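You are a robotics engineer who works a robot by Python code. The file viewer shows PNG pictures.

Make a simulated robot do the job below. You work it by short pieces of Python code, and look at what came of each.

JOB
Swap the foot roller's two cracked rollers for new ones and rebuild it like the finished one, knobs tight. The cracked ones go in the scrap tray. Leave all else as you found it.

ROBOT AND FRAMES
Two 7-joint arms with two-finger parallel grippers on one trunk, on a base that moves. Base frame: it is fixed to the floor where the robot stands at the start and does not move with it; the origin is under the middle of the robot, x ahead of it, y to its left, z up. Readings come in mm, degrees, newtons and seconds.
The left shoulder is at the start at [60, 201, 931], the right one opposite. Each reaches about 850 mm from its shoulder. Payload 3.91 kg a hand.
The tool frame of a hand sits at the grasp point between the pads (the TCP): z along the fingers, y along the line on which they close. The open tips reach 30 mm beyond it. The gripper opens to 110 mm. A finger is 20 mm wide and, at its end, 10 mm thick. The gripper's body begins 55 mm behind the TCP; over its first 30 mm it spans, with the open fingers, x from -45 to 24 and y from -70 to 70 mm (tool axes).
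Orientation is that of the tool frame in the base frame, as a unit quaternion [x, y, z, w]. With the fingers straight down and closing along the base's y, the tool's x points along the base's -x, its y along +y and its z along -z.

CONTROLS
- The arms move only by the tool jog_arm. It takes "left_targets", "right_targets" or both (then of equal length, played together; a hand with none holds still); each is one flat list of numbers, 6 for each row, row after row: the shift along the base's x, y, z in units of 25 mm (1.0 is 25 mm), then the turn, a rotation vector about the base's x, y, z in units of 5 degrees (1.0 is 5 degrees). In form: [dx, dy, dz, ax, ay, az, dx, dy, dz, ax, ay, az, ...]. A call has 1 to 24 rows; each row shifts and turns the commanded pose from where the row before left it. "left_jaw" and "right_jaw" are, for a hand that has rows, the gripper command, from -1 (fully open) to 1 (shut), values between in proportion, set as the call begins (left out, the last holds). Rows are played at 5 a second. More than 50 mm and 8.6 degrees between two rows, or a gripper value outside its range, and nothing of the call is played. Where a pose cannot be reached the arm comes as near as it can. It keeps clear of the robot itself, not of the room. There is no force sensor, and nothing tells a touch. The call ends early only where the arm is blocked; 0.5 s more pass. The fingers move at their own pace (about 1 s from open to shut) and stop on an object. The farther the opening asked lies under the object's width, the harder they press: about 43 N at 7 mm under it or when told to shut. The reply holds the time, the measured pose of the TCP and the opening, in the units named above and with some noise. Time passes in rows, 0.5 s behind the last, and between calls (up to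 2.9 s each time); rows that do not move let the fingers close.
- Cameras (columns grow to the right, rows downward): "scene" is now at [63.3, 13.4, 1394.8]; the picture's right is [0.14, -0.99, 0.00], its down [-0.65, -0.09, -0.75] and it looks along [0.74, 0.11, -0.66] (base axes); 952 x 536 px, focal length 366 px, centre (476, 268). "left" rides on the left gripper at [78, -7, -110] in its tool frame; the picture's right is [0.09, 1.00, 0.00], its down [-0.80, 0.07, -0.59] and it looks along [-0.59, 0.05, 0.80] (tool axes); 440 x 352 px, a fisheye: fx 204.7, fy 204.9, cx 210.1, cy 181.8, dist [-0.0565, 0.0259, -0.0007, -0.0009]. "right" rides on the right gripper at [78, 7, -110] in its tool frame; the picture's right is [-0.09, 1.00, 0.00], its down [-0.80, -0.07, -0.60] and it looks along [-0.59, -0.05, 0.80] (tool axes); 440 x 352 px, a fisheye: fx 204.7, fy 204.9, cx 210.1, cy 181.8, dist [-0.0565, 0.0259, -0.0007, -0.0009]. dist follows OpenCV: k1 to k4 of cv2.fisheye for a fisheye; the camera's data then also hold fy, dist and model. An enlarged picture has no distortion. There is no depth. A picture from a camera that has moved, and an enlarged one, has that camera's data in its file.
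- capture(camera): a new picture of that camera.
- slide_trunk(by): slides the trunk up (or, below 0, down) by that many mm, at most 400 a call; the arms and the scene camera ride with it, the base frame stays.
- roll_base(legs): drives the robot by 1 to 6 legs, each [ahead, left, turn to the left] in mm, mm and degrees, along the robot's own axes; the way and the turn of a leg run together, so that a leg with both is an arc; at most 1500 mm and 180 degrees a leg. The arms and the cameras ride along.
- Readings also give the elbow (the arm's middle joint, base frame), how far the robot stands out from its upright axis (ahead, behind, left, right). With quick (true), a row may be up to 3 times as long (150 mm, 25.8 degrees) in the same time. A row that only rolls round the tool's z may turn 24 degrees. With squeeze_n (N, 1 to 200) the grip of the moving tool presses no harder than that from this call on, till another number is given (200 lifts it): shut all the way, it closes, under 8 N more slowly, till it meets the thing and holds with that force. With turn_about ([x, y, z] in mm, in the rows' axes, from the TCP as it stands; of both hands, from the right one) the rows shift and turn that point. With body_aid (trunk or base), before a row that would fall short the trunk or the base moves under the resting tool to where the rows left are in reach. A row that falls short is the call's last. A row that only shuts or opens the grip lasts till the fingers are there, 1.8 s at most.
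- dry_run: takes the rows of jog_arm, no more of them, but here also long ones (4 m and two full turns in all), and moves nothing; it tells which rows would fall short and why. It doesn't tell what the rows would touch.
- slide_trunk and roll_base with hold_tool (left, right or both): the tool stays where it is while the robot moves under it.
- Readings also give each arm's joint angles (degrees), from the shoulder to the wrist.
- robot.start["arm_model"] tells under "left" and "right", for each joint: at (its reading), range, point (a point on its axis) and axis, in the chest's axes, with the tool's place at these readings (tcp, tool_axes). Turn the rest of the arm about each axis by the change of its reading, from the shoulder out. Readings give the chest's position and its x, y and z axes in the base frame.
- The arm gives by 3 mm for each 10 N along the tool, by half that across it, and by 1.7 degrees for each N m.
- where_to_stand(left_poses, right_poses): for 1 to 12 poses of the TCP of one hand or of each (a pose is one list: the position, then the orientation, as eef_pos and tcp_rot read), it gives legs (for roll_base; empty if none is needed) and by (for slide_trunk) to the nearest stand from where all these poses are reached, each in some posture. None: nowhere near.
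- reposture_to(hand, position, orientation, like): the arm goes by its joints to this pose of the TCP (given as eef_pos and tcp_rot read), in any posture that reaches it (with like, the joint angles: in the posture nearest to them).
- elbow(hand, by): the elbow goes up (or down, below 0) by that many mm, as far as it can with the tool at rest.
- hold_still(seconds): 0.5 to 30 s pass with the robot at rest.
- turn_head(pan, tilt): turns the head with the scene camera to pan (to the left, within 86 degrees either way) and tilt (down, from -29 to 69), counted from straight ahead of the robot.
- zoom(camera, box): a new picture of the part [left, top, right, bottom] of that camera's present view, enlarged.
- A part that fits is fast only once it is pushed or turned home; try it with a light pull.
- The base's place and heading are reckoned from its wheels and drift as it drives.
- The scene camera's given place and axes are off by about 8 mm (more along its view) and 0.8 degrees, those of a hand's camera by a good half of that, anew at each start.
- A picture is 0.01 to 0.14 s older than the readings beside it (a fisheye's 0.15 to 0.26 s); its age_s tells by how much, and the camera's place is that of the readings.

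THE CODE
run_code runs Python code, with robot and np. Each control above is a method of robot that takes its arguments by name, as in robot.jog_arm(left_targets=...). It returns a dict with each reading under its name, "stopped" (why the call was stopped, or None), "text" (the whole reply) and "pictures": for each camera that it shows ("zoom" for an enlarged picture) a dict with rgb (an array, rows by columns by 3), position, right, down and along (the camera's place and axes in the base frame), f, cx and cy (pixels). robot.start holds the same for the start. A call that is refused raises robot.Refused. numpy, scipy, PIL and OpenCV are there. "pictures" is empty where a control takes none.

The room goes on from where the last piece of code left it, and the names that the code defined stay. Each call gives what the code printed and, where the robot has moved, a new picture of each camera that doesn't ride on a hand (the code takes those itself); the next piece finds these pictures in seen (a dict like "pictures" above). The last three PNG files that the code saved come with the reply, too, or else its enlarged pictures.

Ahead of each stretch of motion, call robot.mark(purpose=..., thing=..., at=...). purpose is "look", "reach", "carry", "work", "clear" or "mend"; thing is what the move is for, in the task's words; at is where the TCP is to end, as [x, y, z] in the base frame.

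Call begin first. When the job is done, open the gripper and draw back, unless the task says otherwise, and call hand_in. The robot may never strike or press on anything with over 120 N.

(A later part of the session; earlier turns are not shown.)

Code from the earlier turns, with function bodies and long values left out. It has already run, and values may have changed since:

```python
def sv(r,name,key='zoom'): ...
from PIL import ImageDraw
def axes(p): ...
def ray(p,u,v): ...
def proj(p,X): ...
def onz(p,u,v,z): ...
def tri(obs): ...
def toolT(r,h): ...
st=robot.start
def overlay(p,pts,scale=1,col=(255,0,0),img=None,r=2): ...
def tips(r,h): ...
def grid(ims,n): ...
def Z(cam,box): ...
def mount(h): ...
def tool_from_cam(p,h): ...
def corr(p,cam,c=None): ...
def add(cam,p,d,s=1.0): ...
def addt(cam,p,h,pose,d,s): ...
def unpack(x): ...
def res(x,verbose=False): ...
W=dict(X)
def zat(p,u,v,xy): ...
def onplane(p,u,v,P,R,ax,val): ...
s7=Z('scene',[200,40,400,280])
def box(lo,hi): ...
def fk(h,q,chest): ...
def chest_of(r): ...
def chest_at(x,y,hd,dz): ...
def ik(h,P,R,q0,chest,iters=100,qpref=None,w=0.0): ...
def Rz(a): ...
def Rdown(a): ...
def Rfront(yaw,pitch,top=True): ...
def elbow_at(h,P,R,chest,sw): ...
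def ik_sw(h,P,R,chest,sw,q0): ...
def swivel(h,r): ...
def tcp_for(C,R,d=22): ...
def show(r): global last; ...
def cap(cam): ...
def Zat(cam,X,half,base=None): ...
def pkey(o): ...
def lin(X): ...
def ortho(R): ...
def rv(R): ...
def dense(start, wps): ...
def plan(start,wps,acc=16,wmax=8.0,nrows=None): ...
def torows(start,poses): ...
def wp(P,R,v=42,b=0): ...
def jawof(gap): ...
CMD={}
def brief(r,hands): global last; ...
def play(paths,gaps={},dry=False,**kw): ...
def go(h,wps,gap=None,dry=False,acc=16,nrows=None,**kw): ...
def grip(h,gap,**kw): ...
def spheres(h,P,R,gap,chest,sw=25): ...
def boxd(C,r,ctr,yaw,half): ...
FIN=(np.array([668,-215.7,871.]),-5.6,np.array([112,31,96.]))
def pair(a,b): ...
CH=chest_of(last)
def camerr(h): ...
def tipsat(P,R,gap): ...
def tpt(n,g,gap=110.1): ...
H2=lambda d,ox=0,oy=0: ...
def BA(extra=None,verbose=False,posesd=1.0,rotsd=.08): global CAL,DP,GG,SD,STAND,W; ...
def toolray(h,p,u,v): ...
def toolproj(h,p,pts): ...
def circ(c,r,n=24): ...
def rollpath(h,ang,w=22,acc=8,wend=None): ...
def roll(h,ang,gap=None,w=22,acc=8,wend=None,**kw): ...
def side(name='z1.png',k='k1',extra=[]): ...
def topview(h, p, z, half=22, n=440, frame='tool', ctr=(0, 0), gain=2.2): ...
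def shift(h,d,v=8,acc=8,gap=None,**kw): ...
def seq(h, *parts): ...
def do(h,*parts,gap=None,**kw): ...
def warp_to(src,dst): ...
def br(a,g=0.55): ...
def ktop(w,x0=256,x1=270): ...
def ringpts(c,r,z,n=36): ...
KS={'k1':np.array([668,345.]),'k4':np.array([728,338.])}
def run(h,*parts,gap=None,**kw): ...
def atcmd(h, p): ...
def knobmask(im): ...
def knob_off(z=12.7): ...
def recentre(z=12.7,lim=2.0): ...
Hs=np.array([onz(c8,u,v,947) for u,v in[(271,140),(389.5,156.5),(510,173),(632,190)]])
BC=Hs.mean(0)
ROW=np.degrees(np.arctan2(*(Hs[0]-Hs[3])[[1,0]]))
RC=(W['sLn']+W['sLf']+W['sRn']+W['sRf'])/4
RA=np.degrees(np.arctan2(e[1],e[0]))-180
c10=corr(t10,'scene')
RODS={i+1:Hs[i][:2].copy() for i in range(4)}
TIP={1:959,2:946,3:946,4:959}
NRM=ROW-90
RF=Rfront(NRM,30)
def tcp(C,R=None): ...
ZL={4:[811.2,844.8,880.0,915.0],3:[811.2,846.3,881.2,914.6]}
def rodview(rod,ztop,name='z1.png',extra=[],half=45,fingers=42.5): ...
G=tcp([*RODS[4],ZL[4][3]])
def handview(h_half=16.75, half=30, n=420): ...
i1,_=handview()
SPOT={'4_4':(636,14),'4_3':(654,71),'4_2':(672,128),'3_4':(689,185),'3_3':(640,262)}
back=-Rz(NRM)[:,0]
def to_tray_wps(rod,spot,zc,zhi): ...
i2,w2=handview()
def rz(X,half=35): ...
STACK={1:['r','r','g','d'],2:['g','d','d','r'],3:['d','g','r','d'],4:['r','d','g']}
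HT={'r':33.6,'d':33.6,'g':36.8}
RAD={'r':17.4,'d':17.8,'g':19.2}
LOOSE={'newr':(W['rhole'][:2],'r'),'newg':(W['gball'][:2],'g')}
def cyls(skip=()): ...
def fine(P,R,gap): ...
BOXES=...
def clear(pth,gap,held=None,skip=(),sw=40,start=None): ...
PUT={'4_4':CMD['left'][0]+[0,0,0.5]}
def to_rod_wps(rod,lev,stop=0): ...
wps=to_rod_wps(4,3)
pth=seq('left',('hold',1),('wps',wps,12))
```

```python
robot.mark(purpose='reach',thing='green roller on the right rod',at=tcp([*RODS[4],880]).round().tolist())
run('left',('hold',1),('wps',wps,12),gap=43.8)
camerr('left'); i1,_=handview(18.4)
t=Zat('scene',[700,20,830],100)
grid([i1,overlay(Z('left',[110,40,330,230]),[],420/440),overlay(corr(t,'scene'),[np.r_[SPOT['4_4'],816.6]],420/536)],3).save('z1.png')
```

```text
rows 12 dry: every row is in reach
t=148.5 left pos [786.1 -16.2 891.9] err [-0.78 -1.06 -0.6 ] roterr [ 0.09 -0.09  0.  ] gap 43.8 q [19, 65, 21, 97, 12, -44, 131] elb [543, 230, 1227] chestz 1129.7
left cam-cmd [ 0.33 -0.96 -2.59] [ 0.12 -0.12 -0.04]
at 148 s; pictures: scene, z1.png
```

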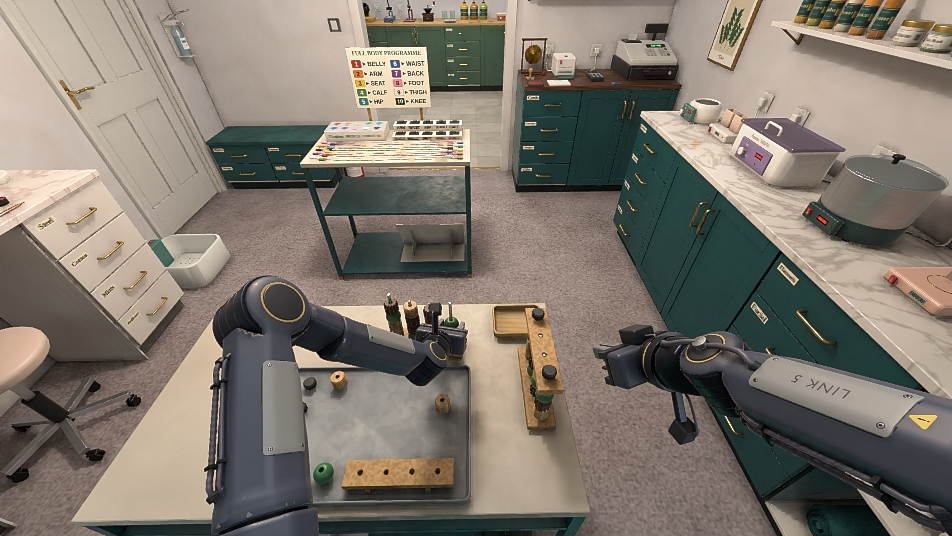

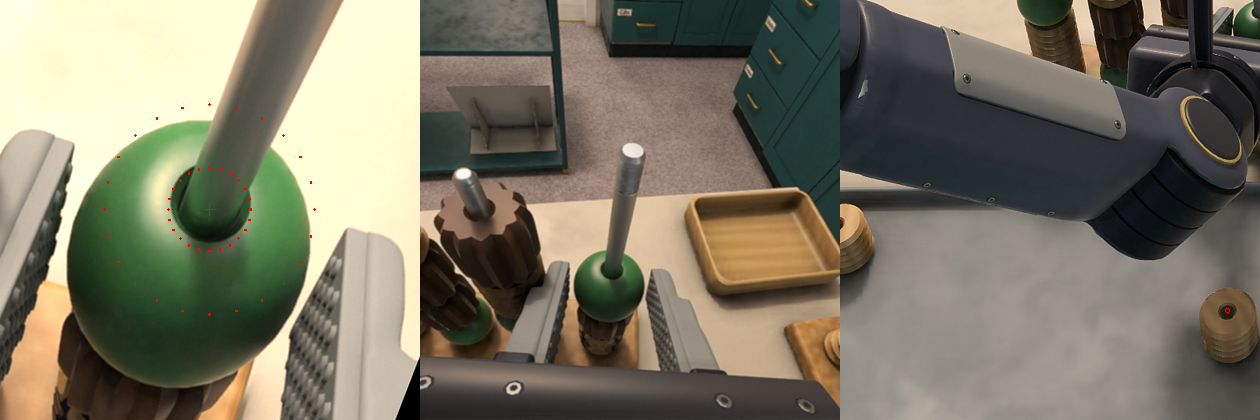

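```python
def take_to_tray(rod,key,t,zc):
    zhi=TIP[rod]+33
    do('left',('hold',1),gap=0,squeeze_n=20)
    STACK[rod].pop()
    robot.mark(purpose='carry',thing={'r':'ribbed','d':'dark','g':'green'}[t]+' roller to the work tray',at=tcp([*SPOT[key],zc]).round().tolist())
    wps=[wp(tcp([*RODS[rod],zhi+4]),RF,v=26,b=12)]+to_tray_wps(rod,SPOT[key],zc,zhi+4)
    pth=seq('left',('wps',wps,10),('hold',1)); print(len(pth),clear(pth,2*RAD[t],held=True,skip=(f'rod{rod}',)))
    run('left',('wps',wps,10),('hold',1))
    LOOSE[key]=(np.array(SPOT[key]),t); PUT[key]=CMD['left'][0].copy(); camerr('left')
    i,_=handview(HT[t]/2); return i
i2=take_to_tray(4,'4_3','g',800.3)
grid([i2,rz([*SPOT['4_3'],800],22)],2).save('z1.png')
```

```text
t=149.4 left pos [786.  -16.2 892. ] err [-0.88 -1.06 -0.5 ] roterr [0.16 0.06 0.16] gap 37.0 q [19, 65, 21, 97, 12, -44, 131] elb [543, 231, 1233] chestz 1129.7
18 [('floor', 0.3), ('4_2@rod', 3.5), ('3_4@rod', 4.8), ('3_3@rod', 5.2), ('3_2@rod', 8.4), ('4_4', 12.7)]
rows 18 dry: every row is in reach
t=153.2 left pos [634.6  78.7 812.9] err [-1.2   2.06  0.1 ] roterr [ 0.13  0.16 -0.  ] gap 37.0 q [35, 72, 12, 120, -15, -69, 140] elb [534, 304, 1164] chestz 1133.3
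left cam-cmd [ 1.3   1.74 -1.08] [0.12 0.09 0.05]
at 153 s; pictures: scene, z1.png
```

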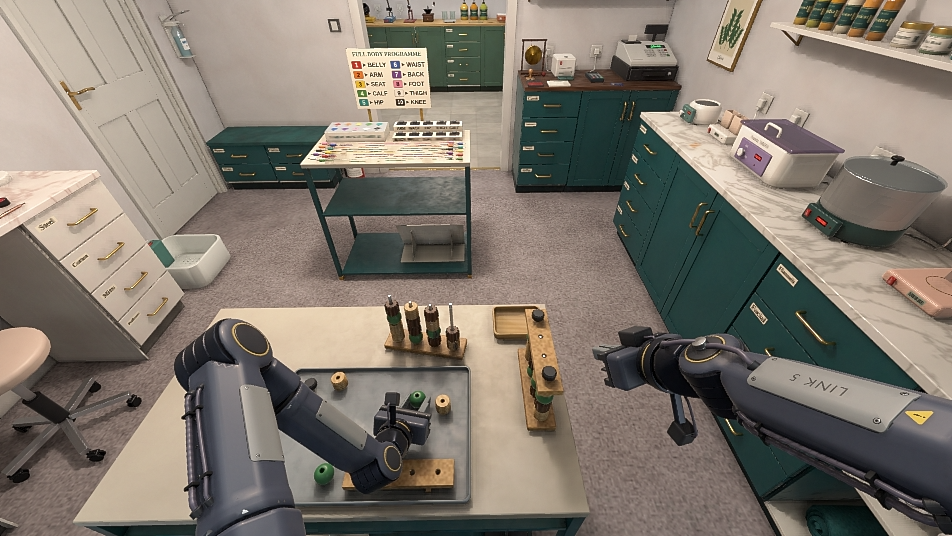

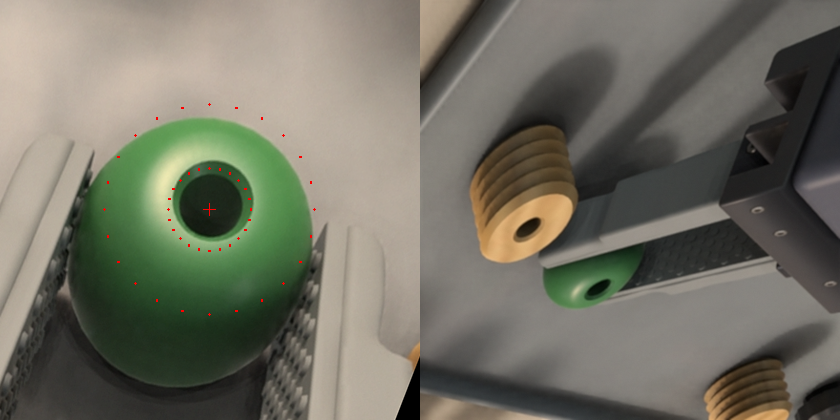

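```python
def reach_rod(rod,lev,t,gap,thing,stop=0):
    wps=to_rod_wps(rod,lev,stop); pth=seq('left',('hold',1),('wps',wps,12)); c=clear(pth,gap); print(len(pth),c)
    assert c[0][1]>1.0
    robot.mark(purpose='reach',thing=thing,at=tcp([*RODS[rod],ZL[rod][lev-1]]).round().tolist())
    run('left',('hold',1),('wps',wps,12),gap=gap); camerr('left')
    i1,_=handview(HT[t]/2); return [i1,overlay(Z('left',[110,40,330,230]),[],420/440)]
def trayview():
    t=Zat('scene',[650,130,800],95)
    return overlay(corr(t,'scene'),[np.r_[xy,783+HT[k]] for xy,k in LOOSE.values()],420/536)
ims=reach_rod(4,2,'d',42.5,'dark roller on the right rod')
grid(ims+[rz([*SPOT['4_3'],800],30)],3).save('z1.png')
```

```text
12 [('3_2@rod', 1.4), ('4_3', 2.1), ('4_2@rod', 3.5), ('3_3@rod', 4.3), ('floor', 6.9), ('3_1@rod', 7.7)]
rows 12 dry: every row is in reach
t=156.2 left pos [786.2 -15.1 856.1] err [-0.68  0.04 -1.2 ] roterr [ 0.13  0.16 -0.  ] gap 41.9 q [19, 70, 20, 94, 8, -45, 133] elb [556, 223, 1203] chestz 1132.0
left cam-cmd [ 2.87 -0.88 -0.83] [0.02 0.31 0.08]
at 156 s; pictures: scene, z1.png
```

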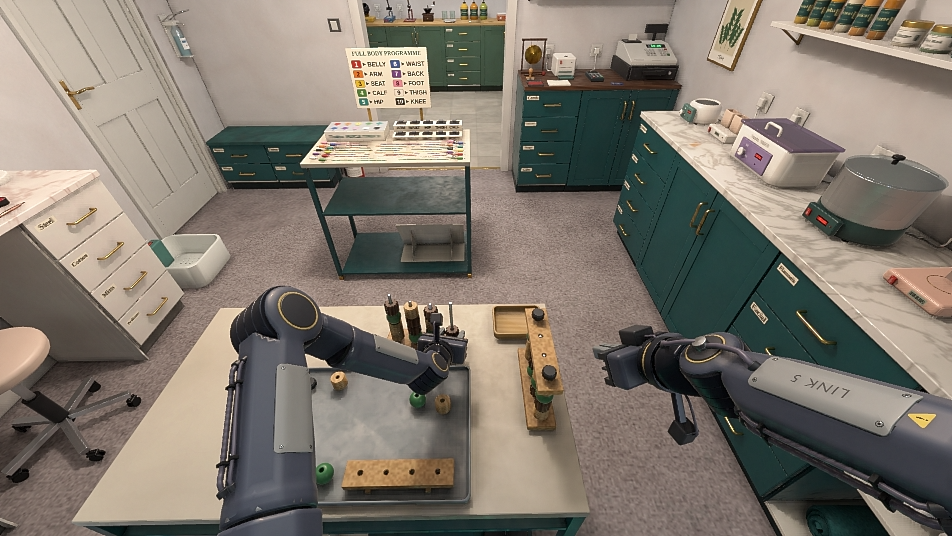

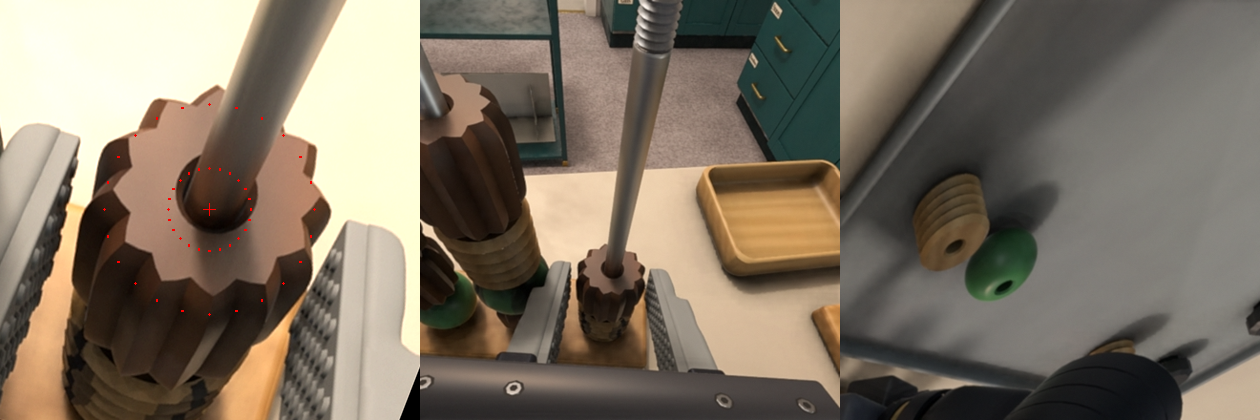

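```python
def rodlines(name='z1.png',box=[60,10,300,230],sc=2):
    w=atcmd('left',Z('left',box)); pts=[]
    for k in RODS:
        for z in list(np.arange(800,TIP[k],8))+[TIP[k]]: pts+=[np.r_[RODS[k],z]+Rz(NRM)@[0,s*4,0] for s in(-1,1)]
    bc=np.mean(list(RODS.values()),0)
    pts+=[np.r_[bc,794.4]+Rz(ROW)@[a,b,0] for a in np.linspace(-109,109,23) for b in(-30,30)]+[np.r_[bc,794.4]+Rz(ROW)@[-109,b,0] for b in np.linspace(-30,30,7)]
    im=overlay(corr(w,'left'),pts,sc,r=1); im.save(name); return w
w1=rodlines()
t=Zat('scene',[830,50,900],70); overlay(corr(t,'scene'),[np.r_[h[:2],z] for h,z in zip(Hs,(959,945,945,959))]).save('z2.png')
```

```text
at 156 s; pictures: z1.png, z2.png
```

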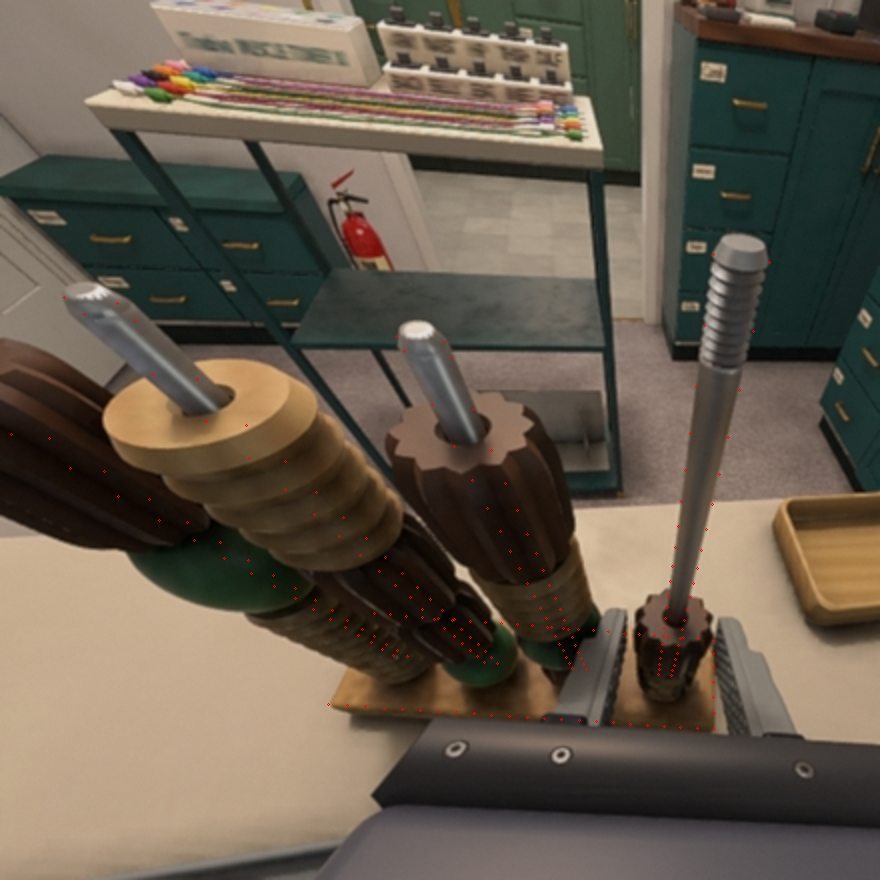

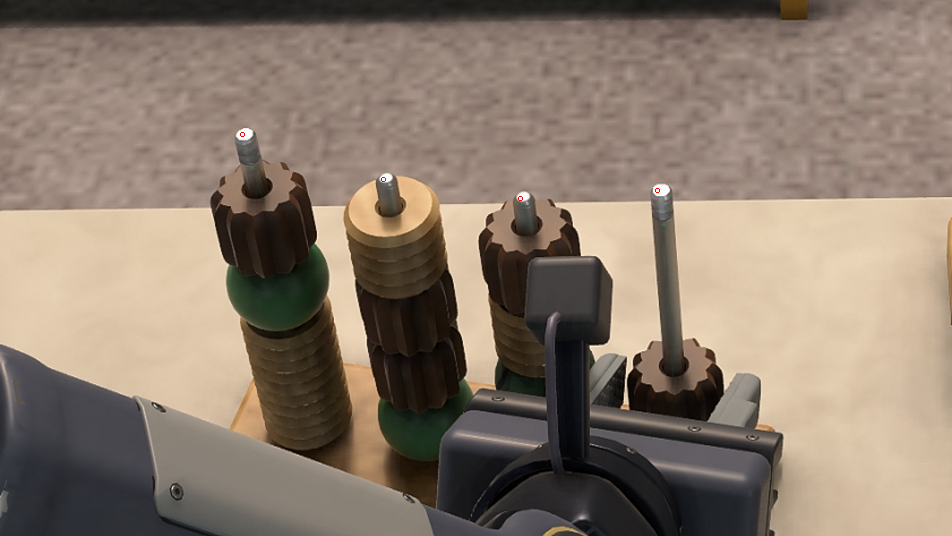

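```python
for k in RODS: RODS[k]=RODS[k]+[0.2,-0.3]
i2=take_to_tray(4,'4_2','d',799.0)
grid([i2,rz([*SPOT['4_2'],800],30)],2).save('z1.png')
```

```text
t=157.2 left pos [786.7 -14.  856.3] err [-0.18  1.14 -1.  ] roterr [ 0.09 -0.09  0.  ] gap 35.6 q [19, 70, 20, 94, 8, -45, 133] elb [554, 225, 1203] chestz 1132.0
19 [('floor', -1.0), ('4_1@rod', 2.1), ('3_2@rod', 4.6), ('3_4@rod', 6.1), ('3_3@rod', 6.4), ('3_1@rod', 11.3)]
rows 19 dry: every row is in reach
t=161.1 left pos [653.4 132.9 810.2] err [-0.4  -0.74 -1.3 ] roterr [ 0.05 -0.09 -0.15] gap 35.7 q [45, 68, 13, 118, -23, -61, 142] elb [506, 355, 1175] chestz 1132.0
left cam-cmd [-1.18 -1.84 -1.51] [ 0.09 -0.08 -0.08]
at 161 s; pictures: scene, z1.png
```

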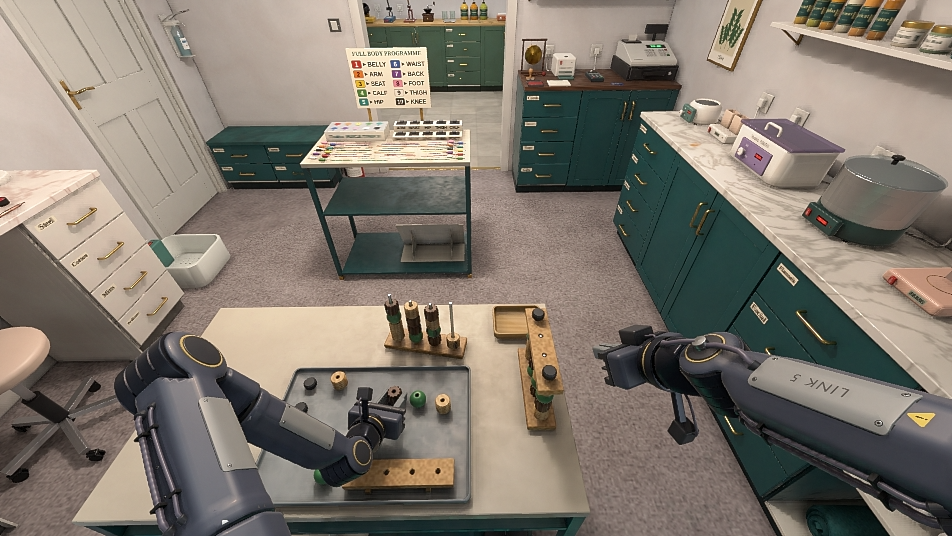

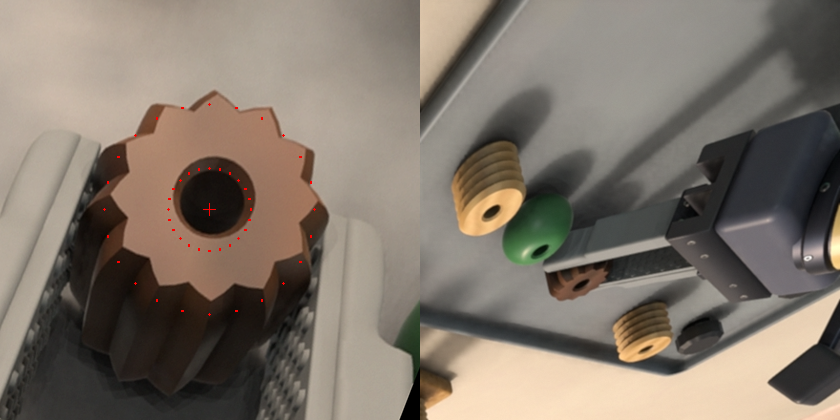

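```python
ims=reach_rod(4,1,'r',42.0,'cracked ribbed roller on the right rod')
w=atcmd('left',Z('left',[230,60,400,200]))
grid(ims+[overlay(w,[],420/440)],3).save('z1.png'); wS=w
tS=Zat('scene',[850,-210,830],62); overlay(tS,[]).save('z2.png')
```

```text
13 [('3_2@rod', 2.7), ('3_1@rod', 3.0), ('4_2', 3.2), ('4_1@rod', 3.6), ('floor', 5.6), ('board', 6.2)]
rows 13 dry: every row is in reach
t=164.7 left pos [787.2 -15.1 823.6] err [ 0.12  0.34 -0.1 ] roterr [ 0.11  0.01 -0.01] gap 41.9 q [20, 76, 19, 91, 4, -46, 134] elb [560, 222, 1169] chestz 1132.0
left cam-cmd [ 1.35  0.66 -0.45] [0.11 0.07 0.01]
at 165 s; pictures: scene, z1.png, z2.png
```

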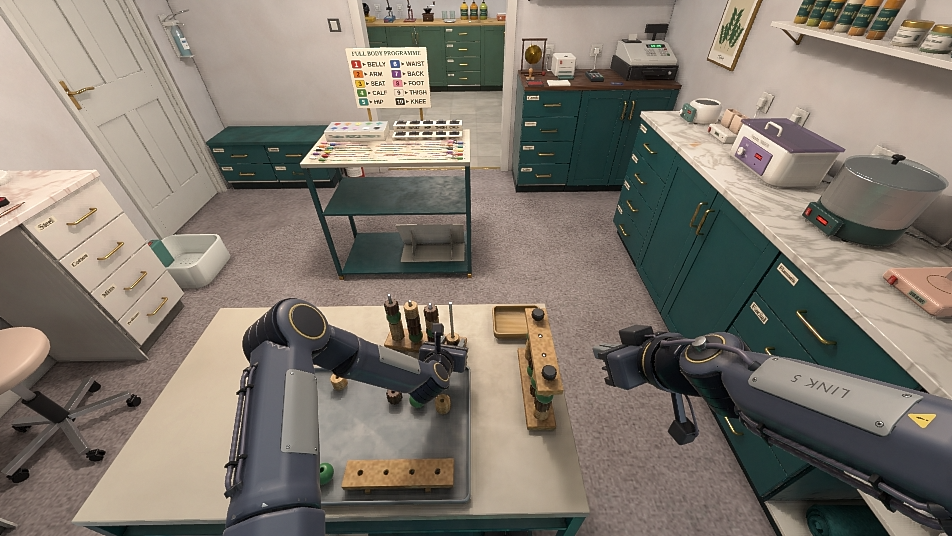

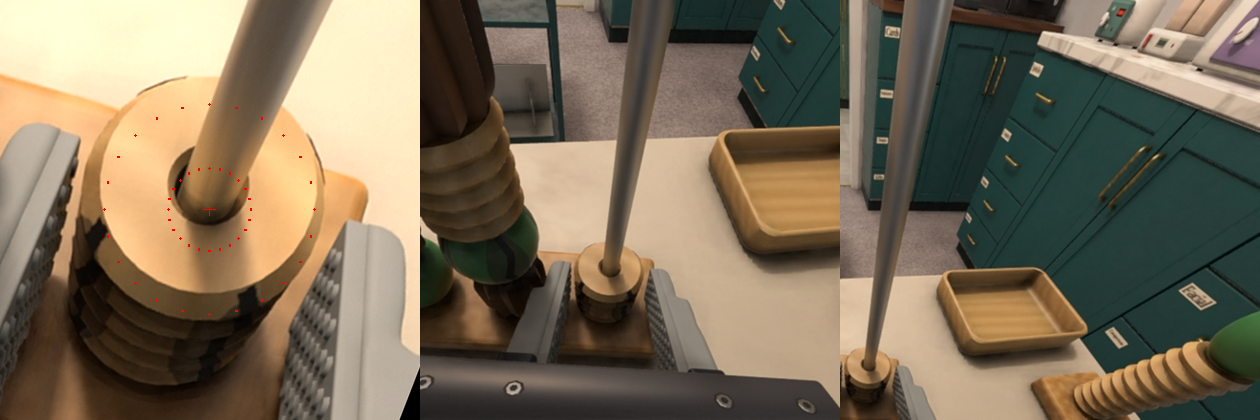

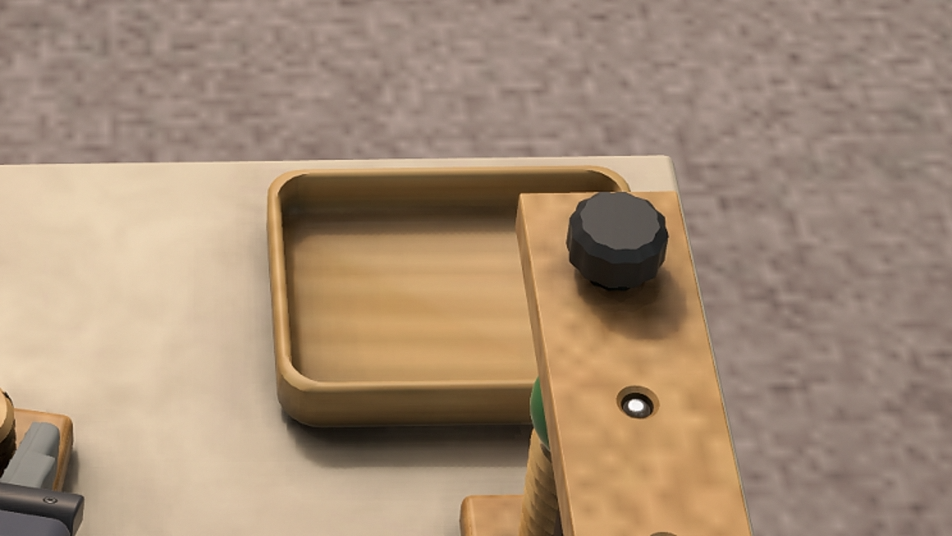

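```python
t=Zat('scene',[830,50,900],70); ct=corr(t,'scene')
def blob(p,uv,r=9,thr=235):
    u,v=int(round(uv[0])),int(round(uv[1])); a=p['rgb'][v-r:v+r+1,u-r:u+r+1].astype(float).min(2); m=np.clip(a-min(thr,a.max()-25),0,None)
    return np.array([u-r+.5+(m.sum(0)@np.arange(2*r+1))/m.sum(),v-r+.5+(m.sum(1)@np.arange(2*r+1))/m.sum()])
for p in (c10,ct):
    print([onz(p,*blob(p,proj(p,np.r_[RODS[k],TIP[k]])[0],12),TIP[k])[:2] for k in RODS])
print(RODS)
wr=Zat('right',[815,10,900],45); overlay(corr(wr,'right'),[np.r_[RODS[k],TIP[k]] for k in RODS]+[np.r_[RODS[4],z] for z in (828,860,900)],2,r=1).save('z1.png')
cS_=corr(tS,'scene'); cwS=corr(wS,'left')
print('FL',tri([(cS_,268,169),(cwS,(940-840)*440/420,270*440/420)]),'NL',tri([(cS_,277,391),(cwS,(966-840)*440/420,341*440/420)]))
for z in (802,806): print(z,[onz(cS_,u,v,z)[:2] for u,v in[(266,169),(622,166),(277,391),(530,390)]])
print('near wall foot',zat(cS_,400,426,onz(cS_,400,390,804)), 'floor far edge',zat(cS_,400,212,onz(cS_,400,175,804)))
```

```text
[array([851.46, 128.92]), array([836.13,  79.02]), array([821.03,  29.43]), array([805.83, -20.24])]
[array([851.45, 128.03]), array([836.51,  78.02]), array([821.71,  28.32]), array([807.02, -21.42])]
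{1: array([851.4 , 127.83]), 2: array([835.95,  78.12]), 3: array([820.67,  28.41]), 4: array([805.28, -21.08])}
FL (array([ 933.57, -146.21,  803.51]), array([1.12, 1.12])) NL (array([ 833.21, -135.65,  794.9 ]), array([1.98, 1.98]))
802 [array([ 933.63, -145.97]), array([ 919.19, -283.66]), array([ 825.04, -134.16]), array([ 815.04, -224.49])]
806 [array([ 929.9 , -145.33]), array([ 915.53, -282.33]), array([ 821.85, -133.58]), array([ 811.9 , -223.46])]
near wall foot [ 818.55 -178.8   783.73] floor far edge [ 922.35 -197.77  783.12]
at 165 s; pictures: z1.png
```

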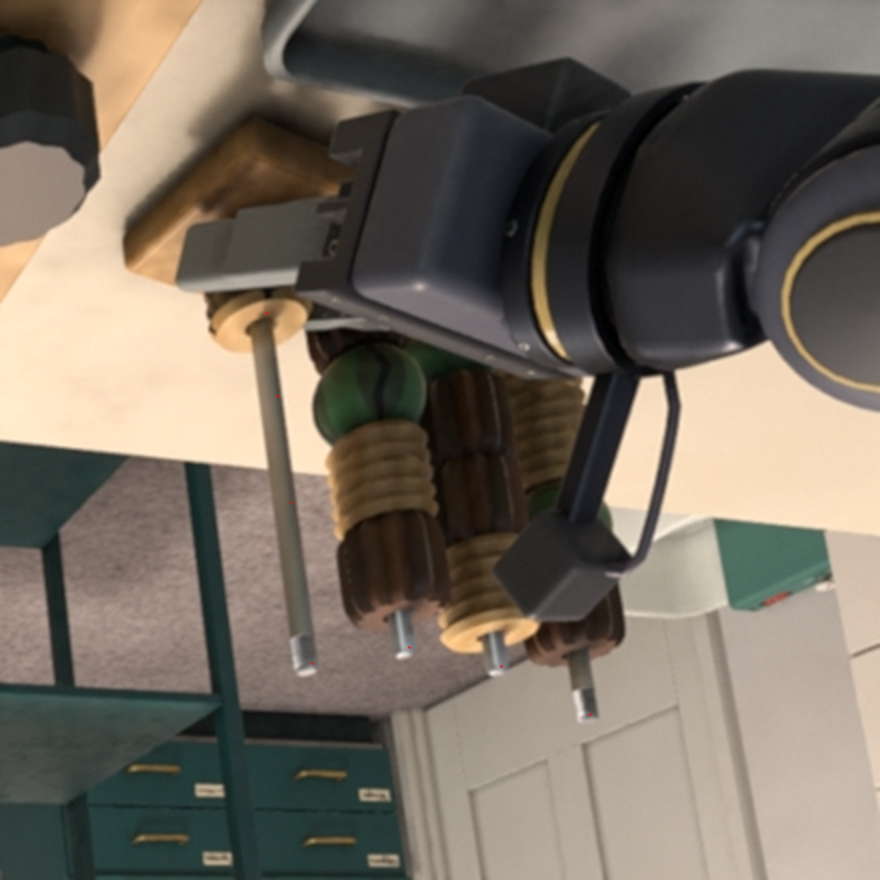

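```python
SOFF=np.array([-0.75,-0.55])
def scene_rods(which=(1,2,3,4),name=None):
    t=Zat('scene',[830,50,900],70); ct=corr(t,'scene'); out={}
    for k in which: out[k]=onz(ct,*blob(ct,proj(ct,np.r_[RODS[k]-SOFF,TIP[k]])[0],12),TIP[k])[:2]+SOFF
    if name: overlay(ct,[np.r_[v-SOFF,TIP[k]] for k,v in out.items()]).save(name)
    return out
RODS.update(scene_rods()); print(RODS)
SCC=np.array([870,-208.5]); 
for n,(a,b,ha,hb) in dict(sN=(-52,0,3,69),sF=(52,0,3,69),sL=(0,66,55,3),sR=(0,-66,55,3)).items():
    BOXES[n]=(np.r_[SCC+Rz(-6)[:2,:2]@[a,b],790],-6,np.array([ha,hb,15.]))
BOXES['fin']=(np.array([668,-215.7,861.]),-5.6,np.array([112,27,86.])); BOXES['fink']=(np.array([746,-223.3,958.]),-5.6,np.array([15,15,12.])); BOXES['fink0']=(np.array([590,-207.7,958.]),-5.6,np.array([15,15,12.]))
res_=[]
for xy in [(893,-235),(890,-205),(893,-185),(870,-185),(865,-178)]:
    for yaw in (-26,-32,-38,-44):
        for pit in (42,50,58):
            R=Rfront(yaw,pit); P=np.r_[xy,803]-22*R[:,2]; d=elbow_at('left',P,R,CH,40)[1]
            c=clear([(P,R)],46,skip=('floor',),start=(P,R)); big=[x for x in c if x[0][0]!='s']; sm=[x for x in c if x[0][0]=='s']
            if d<636: res_.append((big[0][1],xy,yaw,pit,round(d),big[:2],sm[:1]))
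for xy in {r[1] for r in res_}:
    for r in sorted([r for r in res_ if r[1]==xy],reverse=True)[:3]: print(r)
```

```text
{1: array([850.71, 127.46]), 2: array([835.76,  77.47]), 3: array([820.95,  27.78]), 4: array([806.27, -21.95])}
(15.4, (870, -185), -44, 58, 631, [('fin', 15.4), ('rod4', 20.7)], [('sL', 6.1)])
(9.2, (870, -185), -38, 50, 608, [('fin', 9.2), ('rod4', 21.2)], [('sL', 4.3)])
(8.9, (870, -185), -38, 42, 592, [('fin', 8.9), ('rod4', 21.1)], [('sL', 3.3)])
(-8.8, (893, -235), -38, 42, 634, [('fin', -8.8), ('fink', 12.1)], [('sF', -2.1)])
(-20.8, (893, -235), -32, 42, 632, [('fin', -20.8), ('fink', -3.3)], [('sF', -1.1)])
(-33.0, (893, -235), -26, 42, 633, [('fin', -33.0), ('fink', -19.5)], [('sF', 1.5)])
(16.2, (865, -178), -44, 58, 623, [('rod4', 16.2), ('fin', 16.5)], [('sL', 0.6)])
(12.6, (865, -178), -38, 42, 585, [('fin', 12.6), ('rod4', 20.7)], [('sL', -1.9)])
(11.7, (865, -178), -38, 58, 620, [('fin', 11.7), ('rod4', 27.0)], [('sL', -0.4)])
(14.9, (893, -185), -32, 50, 625, [('fin', 14.9), ('rod4', 25.1)], [('sL', 1.9)])
(14.7, (893, -185), -32, 42, 609, [('fin', 14.7), ('rod4', 22.7)], [('sL', 1.1)])
(10.6, (893, -185), -38, 50, 628, [('rod4', 10.6), ('fin', 23.1)], [('sF', 1.7)])
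(7.6, (890, -205), -38, 50, 634, [('fin', 7.6), ('fink', 29.8)], [('sF', 2.6)])
(5.9, (890, -205), -44, 42, 622, [('rod4', 5.9), ('fin', 14.5)], [('sF', 0.7)])
(5.5, (890, -205), -38, 42, 618, [('fin', 5.5), ('rod4', 23.2)], [('sF', 2.7)])
at 165 s; pictures: 337_zoom.png
```

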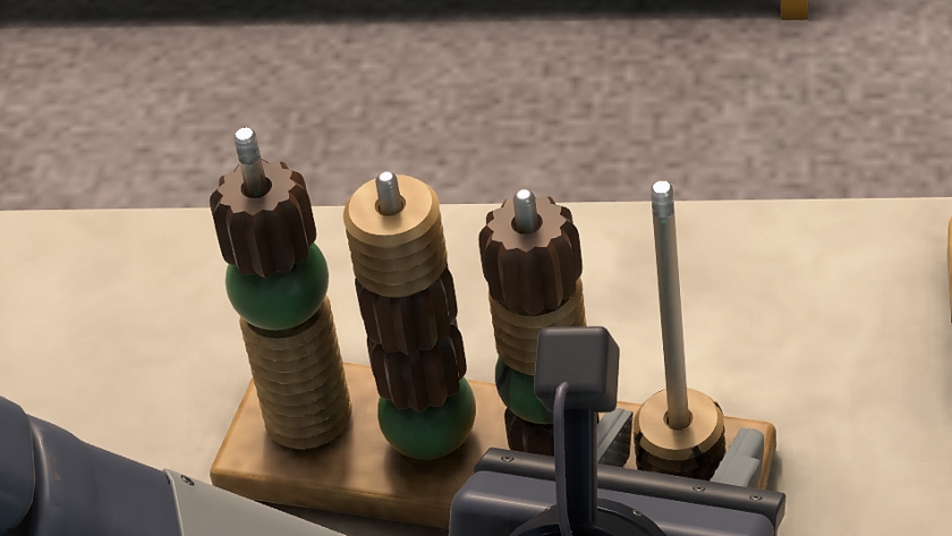

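```python
def armpts(h,q,chest):
    T,A,pts,axs=fk(h,q,chest); Wc=pts[5]; j6=axs[5]; fa=(Wc-pts[3]); fa/=np.linalg.norm(fa); n=np.cross(j6,fa); out=[]
    an=np.linspace(0,2*np.pi,28,endpoint=False)
    for s,r_ in((-58,36),(58,36),(-45,43),(45,43)): out+=[Wc+s*j6+r_*(np.cos(a)*fa+np.sin(a)*n) for a in an]
    for d_ in (80,160,240): out+=[Wc-d_*fa+55*np.cos(a)*j6+50*np.sin(a)*n for a in an]
    for z_ in (-125,-150): out+=[T+A@[45*np.cos(a),45*np.sin(a),z_] for a in an]
    return out
p1=armpts('left',last['left_joint angles'],chest_of(last)); Wc=fk('left',last['left_joint angles'],chest_of(last))[2][5]
ta=Zat('scene',Wc+[-20,60,40],130); ra=Zat('right',Wc+[20,30,0],75)
grid([overlay(corr(ta,'scene'),p1,1,r=1),overlay(corr(ra,'right'),p1,536/440,r=1)],2).crop((0,0,1488,536)).save('z1.png')
overlay(corr(s7,'scene'),armpts('left',st['left_joint angles'],chest_of(st)),1,r=1).save('z2.png')
```

```text
at 165 s; pictures: z1.png, z2.png
```

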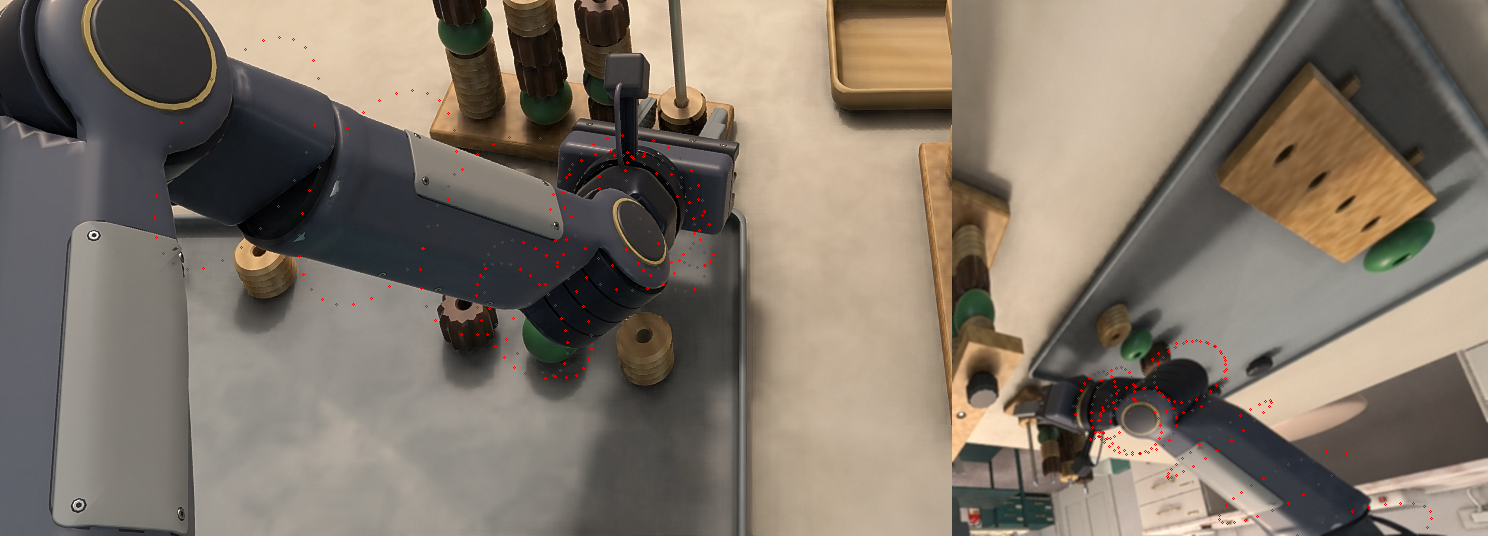

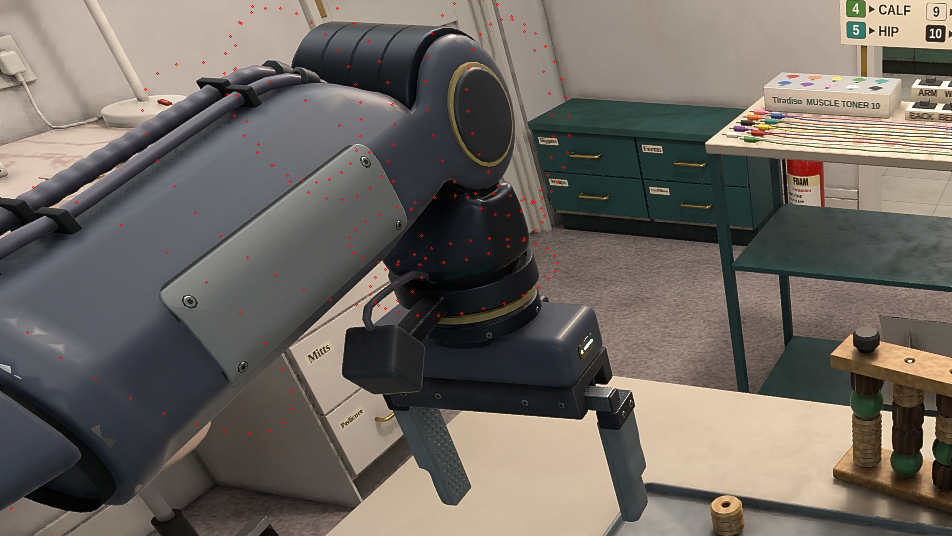

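```python
_sph=spheres
def spheres(h,P,R,gap,chest,sw=25):
    C,r=_sph(h,P,R,gap,chest,sw); r=r.copy(); r[r==50]=41; r[r==66]=55; r[r==62]=50; return C,r
res_=[]
for xy in [(892,-208),(888,-212),(885,-203),(858,-180),(862,-183),(853,-178)]:
    for yaw in (-34,-37,-40,-43,-46):
        for pit in (44,50,56):
            R=Rfront(yaw,pit); P=np.r_[xy,803]-22*R[:,2]; d=elbow_at('left',P,R,CH,40)[1]
            c=clear([(P,R)],44,skip=('floor',),start=(P,R)); big=[x for x in c if x[0][0]!='s']; sm=[x for x in c if x[0][0]=='s']
            if d<634: res_.append((big[0][1],xy,yaw,pit,round(d),big[:2],sm[:1]))
for xy in sorted({r[1] for r in res_}):
    for r in sorted([r for r in res_ if r[1]==xy],reverse=True)[:2]: print(r)
```

```text
(12.3, (853, -178), -46, 44, 584, [('fin', 12.3), ('rod4', 18.1)], [('sN', -1.4)])
(10.5, (853, -178), -46, 56, 609, [('fin', 10.5), ('rod4', 24.7)], [('sN', -0.0)])
(12.0, (858, -180), -46, 44, 590, [('fin', 12.0), ('rod4', 14.9)], [('sL', 1.9)])
(11.7, (858, -180), -46, 50, 601, [('fin', 11.7), ('rod4', 16.0)], [('sL', 2.5)])
(13.3, (862, -183), -46, 50, 605, [('fin', 13.3), ('rod4', 15.6)], [('sL', 4.9)])
(12.6, (862, -183), -46, 56, 619, [('fin', 12.6), ('rod4', 24.7)], [('sL', 5.7)])
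(15.9, (885, -203), -46, 50, 634, [('fin', 15.9), ('rod4', 22.5)], [('sF', 5.7)])
(13.5, (885, -203), -46, 44, 622, [('rod4', 13.5), ('fin', 14.8)], [('sF', 5.8)])
(11.8, (888, -212), -46, 44, 629, [('fin', 11.8), ('rod4', 20.2)], [('sF', 1.9)])
(6.5, (888, -212), -43, 44, 626, [('fin', 6.5), ('rod4', 28.3)], [('sF', 2.8)])
(15.0, (892, -208), -46, 44, 630, [('rod4', 15.0), ('fin', 17.1)], [('sF', -1.7)])
(12.1, (892, -208), -43, 44, 628, [('fin', 12.1), ('rod4', 23.0)], [('sF', -0.8)])
at 165 s; pictures: none, as the robot has not moved
```

```python
fc=(W['frod2']+W['frod3'])[:2]/2; print(fc,W['fknob'],W['fbarNL'],W['fbarNR'])
BOXES['fin']=(np.r_[fc,939.5],-5.5,np.array([110,25,7.7])); BOXES['finb']=(np.r_[fc,785],-5.5,np.array([110,30.5,9.6])); BOXES['finc']=(np.r_[fc,863],-5.5,np.array([96,18,69.]))
overlay(cS_,[BOXES['fin'][0]+Rz(-5.5)@[110,s*25,7.5] for s in(-1,1)]+[BOXES['finb'][0]+Rz(-5.5)@[110,30,9]]+[BOXES[k][0]+Rz(-6)@[a*BOXES[k][2][0],b*BOXES[k][2][1],14] for k in('sN','sF','sL','sR') for a in(-1,1) for b in(-1,1)]).save('z1.png')
res_=[]
for xy in [(886,-208),(884,-203),(858,-181),(862,-184)]:
    for yaw in (-31,-34,-37,-40,-43,-46):
        for pit in (40,45,50,56):
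            R=Rfront(yaw,pit); P=np.r_[xy,803]-22*R[:,2]; d=elbow_at('left',P,R,CH,40)[1]
            c=clear([(P,R)],44,skip=('floor',),start=(P,R)); big=[x for x in c if x[0][0]!='s']; sm=[x for x in c if x[0][0]=='s']
            if d<634: res_.append((big[0][1],xy,yaw,pit,round(d),big[:2],sm[:1]))
for xy in sorted({r[1] for r in res_}):
    for r in sorted([r for r in res_ if r[1]==xy],reverse=True)[:3]: print(r)
```

```text
[ 667.14 -214.88] [ 588.74 -206.82  969.04] [ 560.3  -179.52  946.93] [ 555.74 -229.08  946.99]
(25.4, (858, -181), -43, 40, 581, [('finc', 25.4), ('rod4', 26.6)], [('sN', 1.6)])
(24.1, (858, -181), -43, 50, 599, [('rod4', 24.1), ('finc', 25.3)], [('sL', 3.1)])
(23.6, (858, -181), -40, 40, 579, [('finc', 23.6), ('rod4', 35.2)], [('sL', 1.7)])
(24.6, (862, -184), -43, 40, 586, [('rod4', 24.6), ('finc', 27.0)], [('sL', 3.4)])
(23.7, (862, -184), -43, 50, 603, [('rod4', 23.7), ('fin', 25.7)], [('sL', 5.5)])
(23.0, (862, -184), -40, 40, 583, [('finc', 23.0), ('rod4', 33.4)], [('sL', 3.3)])
(26.7, (884, -203), -43, 50, 630, [('fin', 26.7), ('finc', 27.1)], [('sF', 7.6)])
(23.0, (884, -203), -40, 50, 629, [('finc', 23.0), ('fin', 26.7)], [('sF', 8.6)])
(23.0, (884, -203), -43, 45, 620, [('rod4', 23.0), ('finc', 26.9)], [('sF', 7.7)])
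(24.8, (886, -208), -43, 45, 624, [('finc', 24.8), ('rod4', 26.5)], [('sF', 5.2)])
(23.5, (886, -208), -43, 40, 616, [('rod4', 23.5), ('finc', 24.6)], [('sF', 5.3)])
(20.9, (886, -208), -40, 45, 622, [('finc', 20.9), ('fin', 28.1)], [('sF', 6.2)])
at 165 s; pictures: z1.png
```

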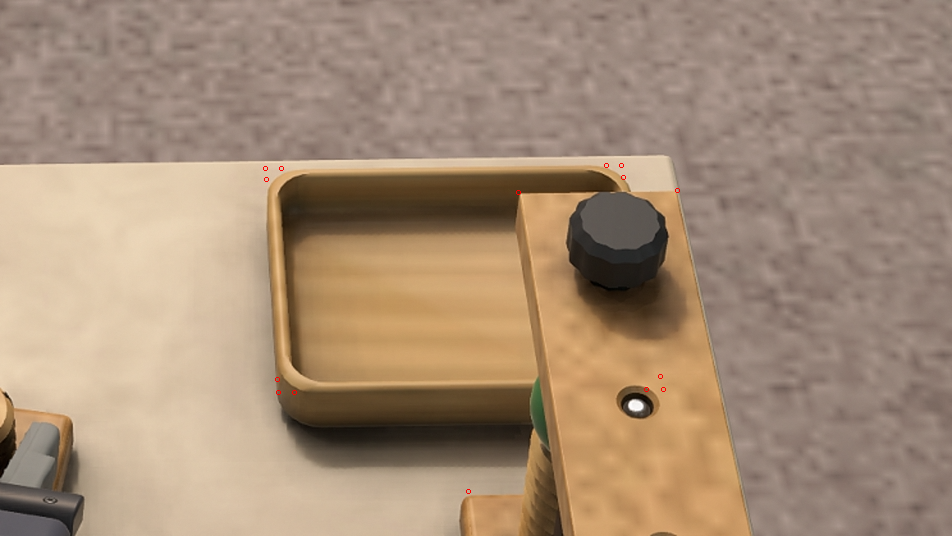

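```python
RS=Rfront(-42,46)
def scrap_wps(rod,xy,zc,m1=(828,-100,985),m2=(858,-160,880)):
    return [wp(tcp([*RODS[rod],TIP[4]+37]),RF,v=26,b=12),wp(tcp(m1,Rfront(-36,42)),Rfront(-36,42),b=40),wp(tcp(m2,RS),RS,b=35,v=34),wp(tcp([*xy,zc+24],RS),RS,v=26,b=10),wp(tcp([*xy,zc],RS),RS,v=9)]
STACK[4]=[]
for m1,m2 in [((828,-100,985),(858,-160,880)),((835,-115,995),(866,-165,880)),((840,-120,995),(872,-175,885)),((830,-120,990),(860,-170,875)),((845,-125,1000),(878,-178,880))]:
    pth=seq('left',('wps',scrap_wps(4,(885,-208),802,m1,m2),10)); 
    print(m1,m2,len(pth),[c for c in clear(pth[11:],35,held=True,skip=('floor',),start=pth[10])], max(round(elbow_at('left',*p,CH,40)[1]) for p in pth), pth[10][0])
```

```text
(828, -100, 985) (858, -160, 880) 21 [('sF', 9.1), ('fin', 11.8), ('rod4', 19.7), ('finc', 22.8), ('sL', 23.2), ('sN', 23.9)] 624 [816.36 -91.43 989.75]
(835, -115, 995) (866, -165, 880) 21 [('sF', 9.1), ('fin', 12.6), ('finc', 22.8), ('sL', 23.2), ('sN', 23.9), ('rod4', 27.3)] 624 [ 821.9  -102.25 1000.43]
(840, -120, 995) (872, -175, 885) 21 [('sF', 9.1), ('fin', 12.9), ('finc', 22.8), ('sL', 23.2), ('sN', 23.9), ('rod4', 30.6)] 624 [ 825.56 -105.26 1002.45]
(830, -120, 990) (860, -170, 875) 21 [('sF', 9.1), ('fin', 11.2), ('finc', 22.8), ('sL', 23.2), ('sN', 23.9), ('rod4', 27.3)] 624 [ 816.03 -103.9   998.09]
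(845, -125, 1000) (878, -178, 880) 21 [('sF', 9.1), ('fin', 13.6), ('finc', 22.8), ('sL', 23.2), ('sN', 23.9), ('rod4', 30.6)] 624 [ 829.49 -108.47 1007.67]
at 165 s; pictures: none, as the robot has not moved
```

```python
for m1,m2 in [((845,-110,1000),(876,-152,875)),((850,-115,1000),(882,-158,865)),((850,-110,995),(878,-160,850)),((845,-110,995),(872,-150,855))]:
    pth=seq('left',('wps',scrap_wps(4,(885,-208),802,m1,m2),10)); 
    print(m1,m2,len(pth),[c for c in clear(pth[8:],35,held=True,skip=('floor',),start=pth[7])], max(round(elbow_at('left',*p,CH,40)[1]) for p in pth), pth[7][0])
```

```text
(845, -110, 1000) (876, -152, 875) 21 [('sF', 9.1), ('fin', 13.9), ('rod4', 14.9), ('finc', 22.8), ('sL', 23.2), ('sN', 23.9)] 624 [ 788.33  -16.85 1001.45]
(850, -115, 1000) (882, -158, 865) 21 [('sF', 9.1), ('fin', 14.1), ('rod4', 14.3), ('finc', 22.8), ('sL', 23.2), ('sN', 23.9)] 624 [ 788.22  -16.63 1000.51]
(850, -110, 995) (878, -160, 850) 21 [('sF', 9.1), ('rod4', 12.9), ('fin', 13.9), ('finc', 22.8), ('sL', 23.2), ('sN', 23.9)] 624 [788.09 -16.38 998.9 ]
(845, -110, 995) (872, -150, 855) 21 [('sF', 9.1), ('rod4', 13.1), ('fin', 13.7), ('finc', 22.8), ('sL', 23.2), ('sN', 23.9)] 624 [ 788.2   -16.61 1000.36]
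at 165 s; pictures: none, as the robot has not moved
```

```python
pth=seq('left',('wps',scrap_wps(4,(885,-208),802,(845,-110,1000),(876,-152,875)),10))
for i in range(8,len(pth)): print(i,(pth[i][0]+22*pth[i][1][:,2]).round(),clear([pth[i]],35,held=True,skip=('floor',),start=pth[i])[:3])
```

```text
8 [817. -46. 999.] [('rod4', 23.7), ('rod3', 61.7), ('3_4@rod', 63.8)]
9 [ 832.  -80. 1000.] [('rod4', 50.3), ('rod3', 88.3), ('3_4@rod', 89.1)]
10 [ 846. -109.  988.] [('rod4', 54.8), ('rod3', 88.7), ('fin', 91.0)]
11 [ 856. -124.  959.] [('rod4', 38.4), ('rod3', 78.2), ('fin', 78.3)]
12 [ 863. -135.  928.] [('rod4', 31.9), ('3_4@rod', 67.7), ('fin', 69.2)]
13 [ 871. -146.  897.] [('rod4', 23.6), ('fin', 49.5), ('3_4@rod', 58.9)]
14 [ 876. -160.  873.] [('rod4', 26.8), ('fin', 38.2), ('sL', 49.3)]
15 [ 880. -178.  854.] [('fin', 27.9), ('rod4', 30.4), ('sL', 35.5)]
16 [ 883. -196.  838.] [('fin', 16.3), ('sF', 27.1), ('finc', 30.3)]
17 [ 885. -206.  827.] [('fin', 13.9), ('sF', 19.4), ('finc', 23.9)]
18 [ 885. -208.  819.] [('sF', 16.3), ('fin', 16.5), ('finc', 22.8)]
19 [ 885. -208.  810.] [('sF', 10.6), ('fin', 22.1), ('finc', 22.8)]
20 [ 885. -208.  804.] [('sF', 9.1), ('finc', 22.8), ('sL', 23.2)]
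at 165 s; pictures: none, as the robot has not moved
```

```python
def scrap_wps(rod,xy,zc,m2=(878,-152,868)):
    return [wp(tcp([*RODS[rod],TIP[4]+37]),RF,v=26,b=12),wp(tcp((845,-112,1000),Rfront(-36,42)),Rfront(-36,42),b=40),wp(tcp(m2,RS),RS,b=30,v=34),wp(tcp([xy[0],xy[1]+7,zc+13],RS),RS,v=24,b=8),wp(tcp([*xy,zc],RS),RS,v=8)]
do('left',('wps',[wp(tcp([*RODS[4],ZL[4][0]])+Rz(NRM)@[0.8,0,0],RF,v=4)]),gap=0,squeeze_n=20)
do('left',('hold',1))
i1,_=handview(); 
wps=scrap_wps(4,(886,-206),802); pth=seq('left',('wps',wps,10),('hold',1)); print(len(pth),clear(pth[9:],35,held=True,skip=('floor',),start=pth[8]))
assert 31<last['left_finger_gap']<36
robot.mark(purpose='carry',thing='cracked ribbed roller to the scrap tray',at=tcp([886,-206,802],RS).round().tolist())
run('left',('wps',wps,10),('hold',1)); camerr('left')
grid([i1,overlay(Z('left',[110,60,330,230]),[],420/440),rz([800,-170,880],55)],3).save('z1.png')
```

```text
t=166.1 left pos [789.1 -17.4 823.4] err [ 0.27 -0.85 -0.3 ] roterr [ 0.19 -0.11  0.06] gap 33.7 q [20, 76, 19, 90, 4, -46, 134] elb [560, 221, 1170] chestz 1132.0
t=166.3 left pos [789.  -17.4 823.4] err [ 0.17 -0.85 -0.3 ] roterr [ 0.07 -0.25 -0.  ] gap 33.7 q [20, 76, 19, 90, 4, -46, 134] elb [560, 222, 1171] chestz 1132.0
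22 [('sF', 8.3), ('fin', 19.8), ('rod4', 20.3), ('sL', 21.3), ('sN', 23.9), ('finc', 24.8)]
rows 22 dry: every row is in reach
t=171.8 left pos [ 876.1 -195.1  819.3] err [ 1.46  0.67 -0.03] roterr [-0.03 -0.    0.16] gap 33.7 q [-13, 94, -26, 33, 49, 20, 127] elb [525, 4, 1136] chestz 1131.6
left cam-cmd [0.88 0.58 0.52] [ 0.12 -0.    0.04]
at 172 s; pictures: scene, z1.png
```

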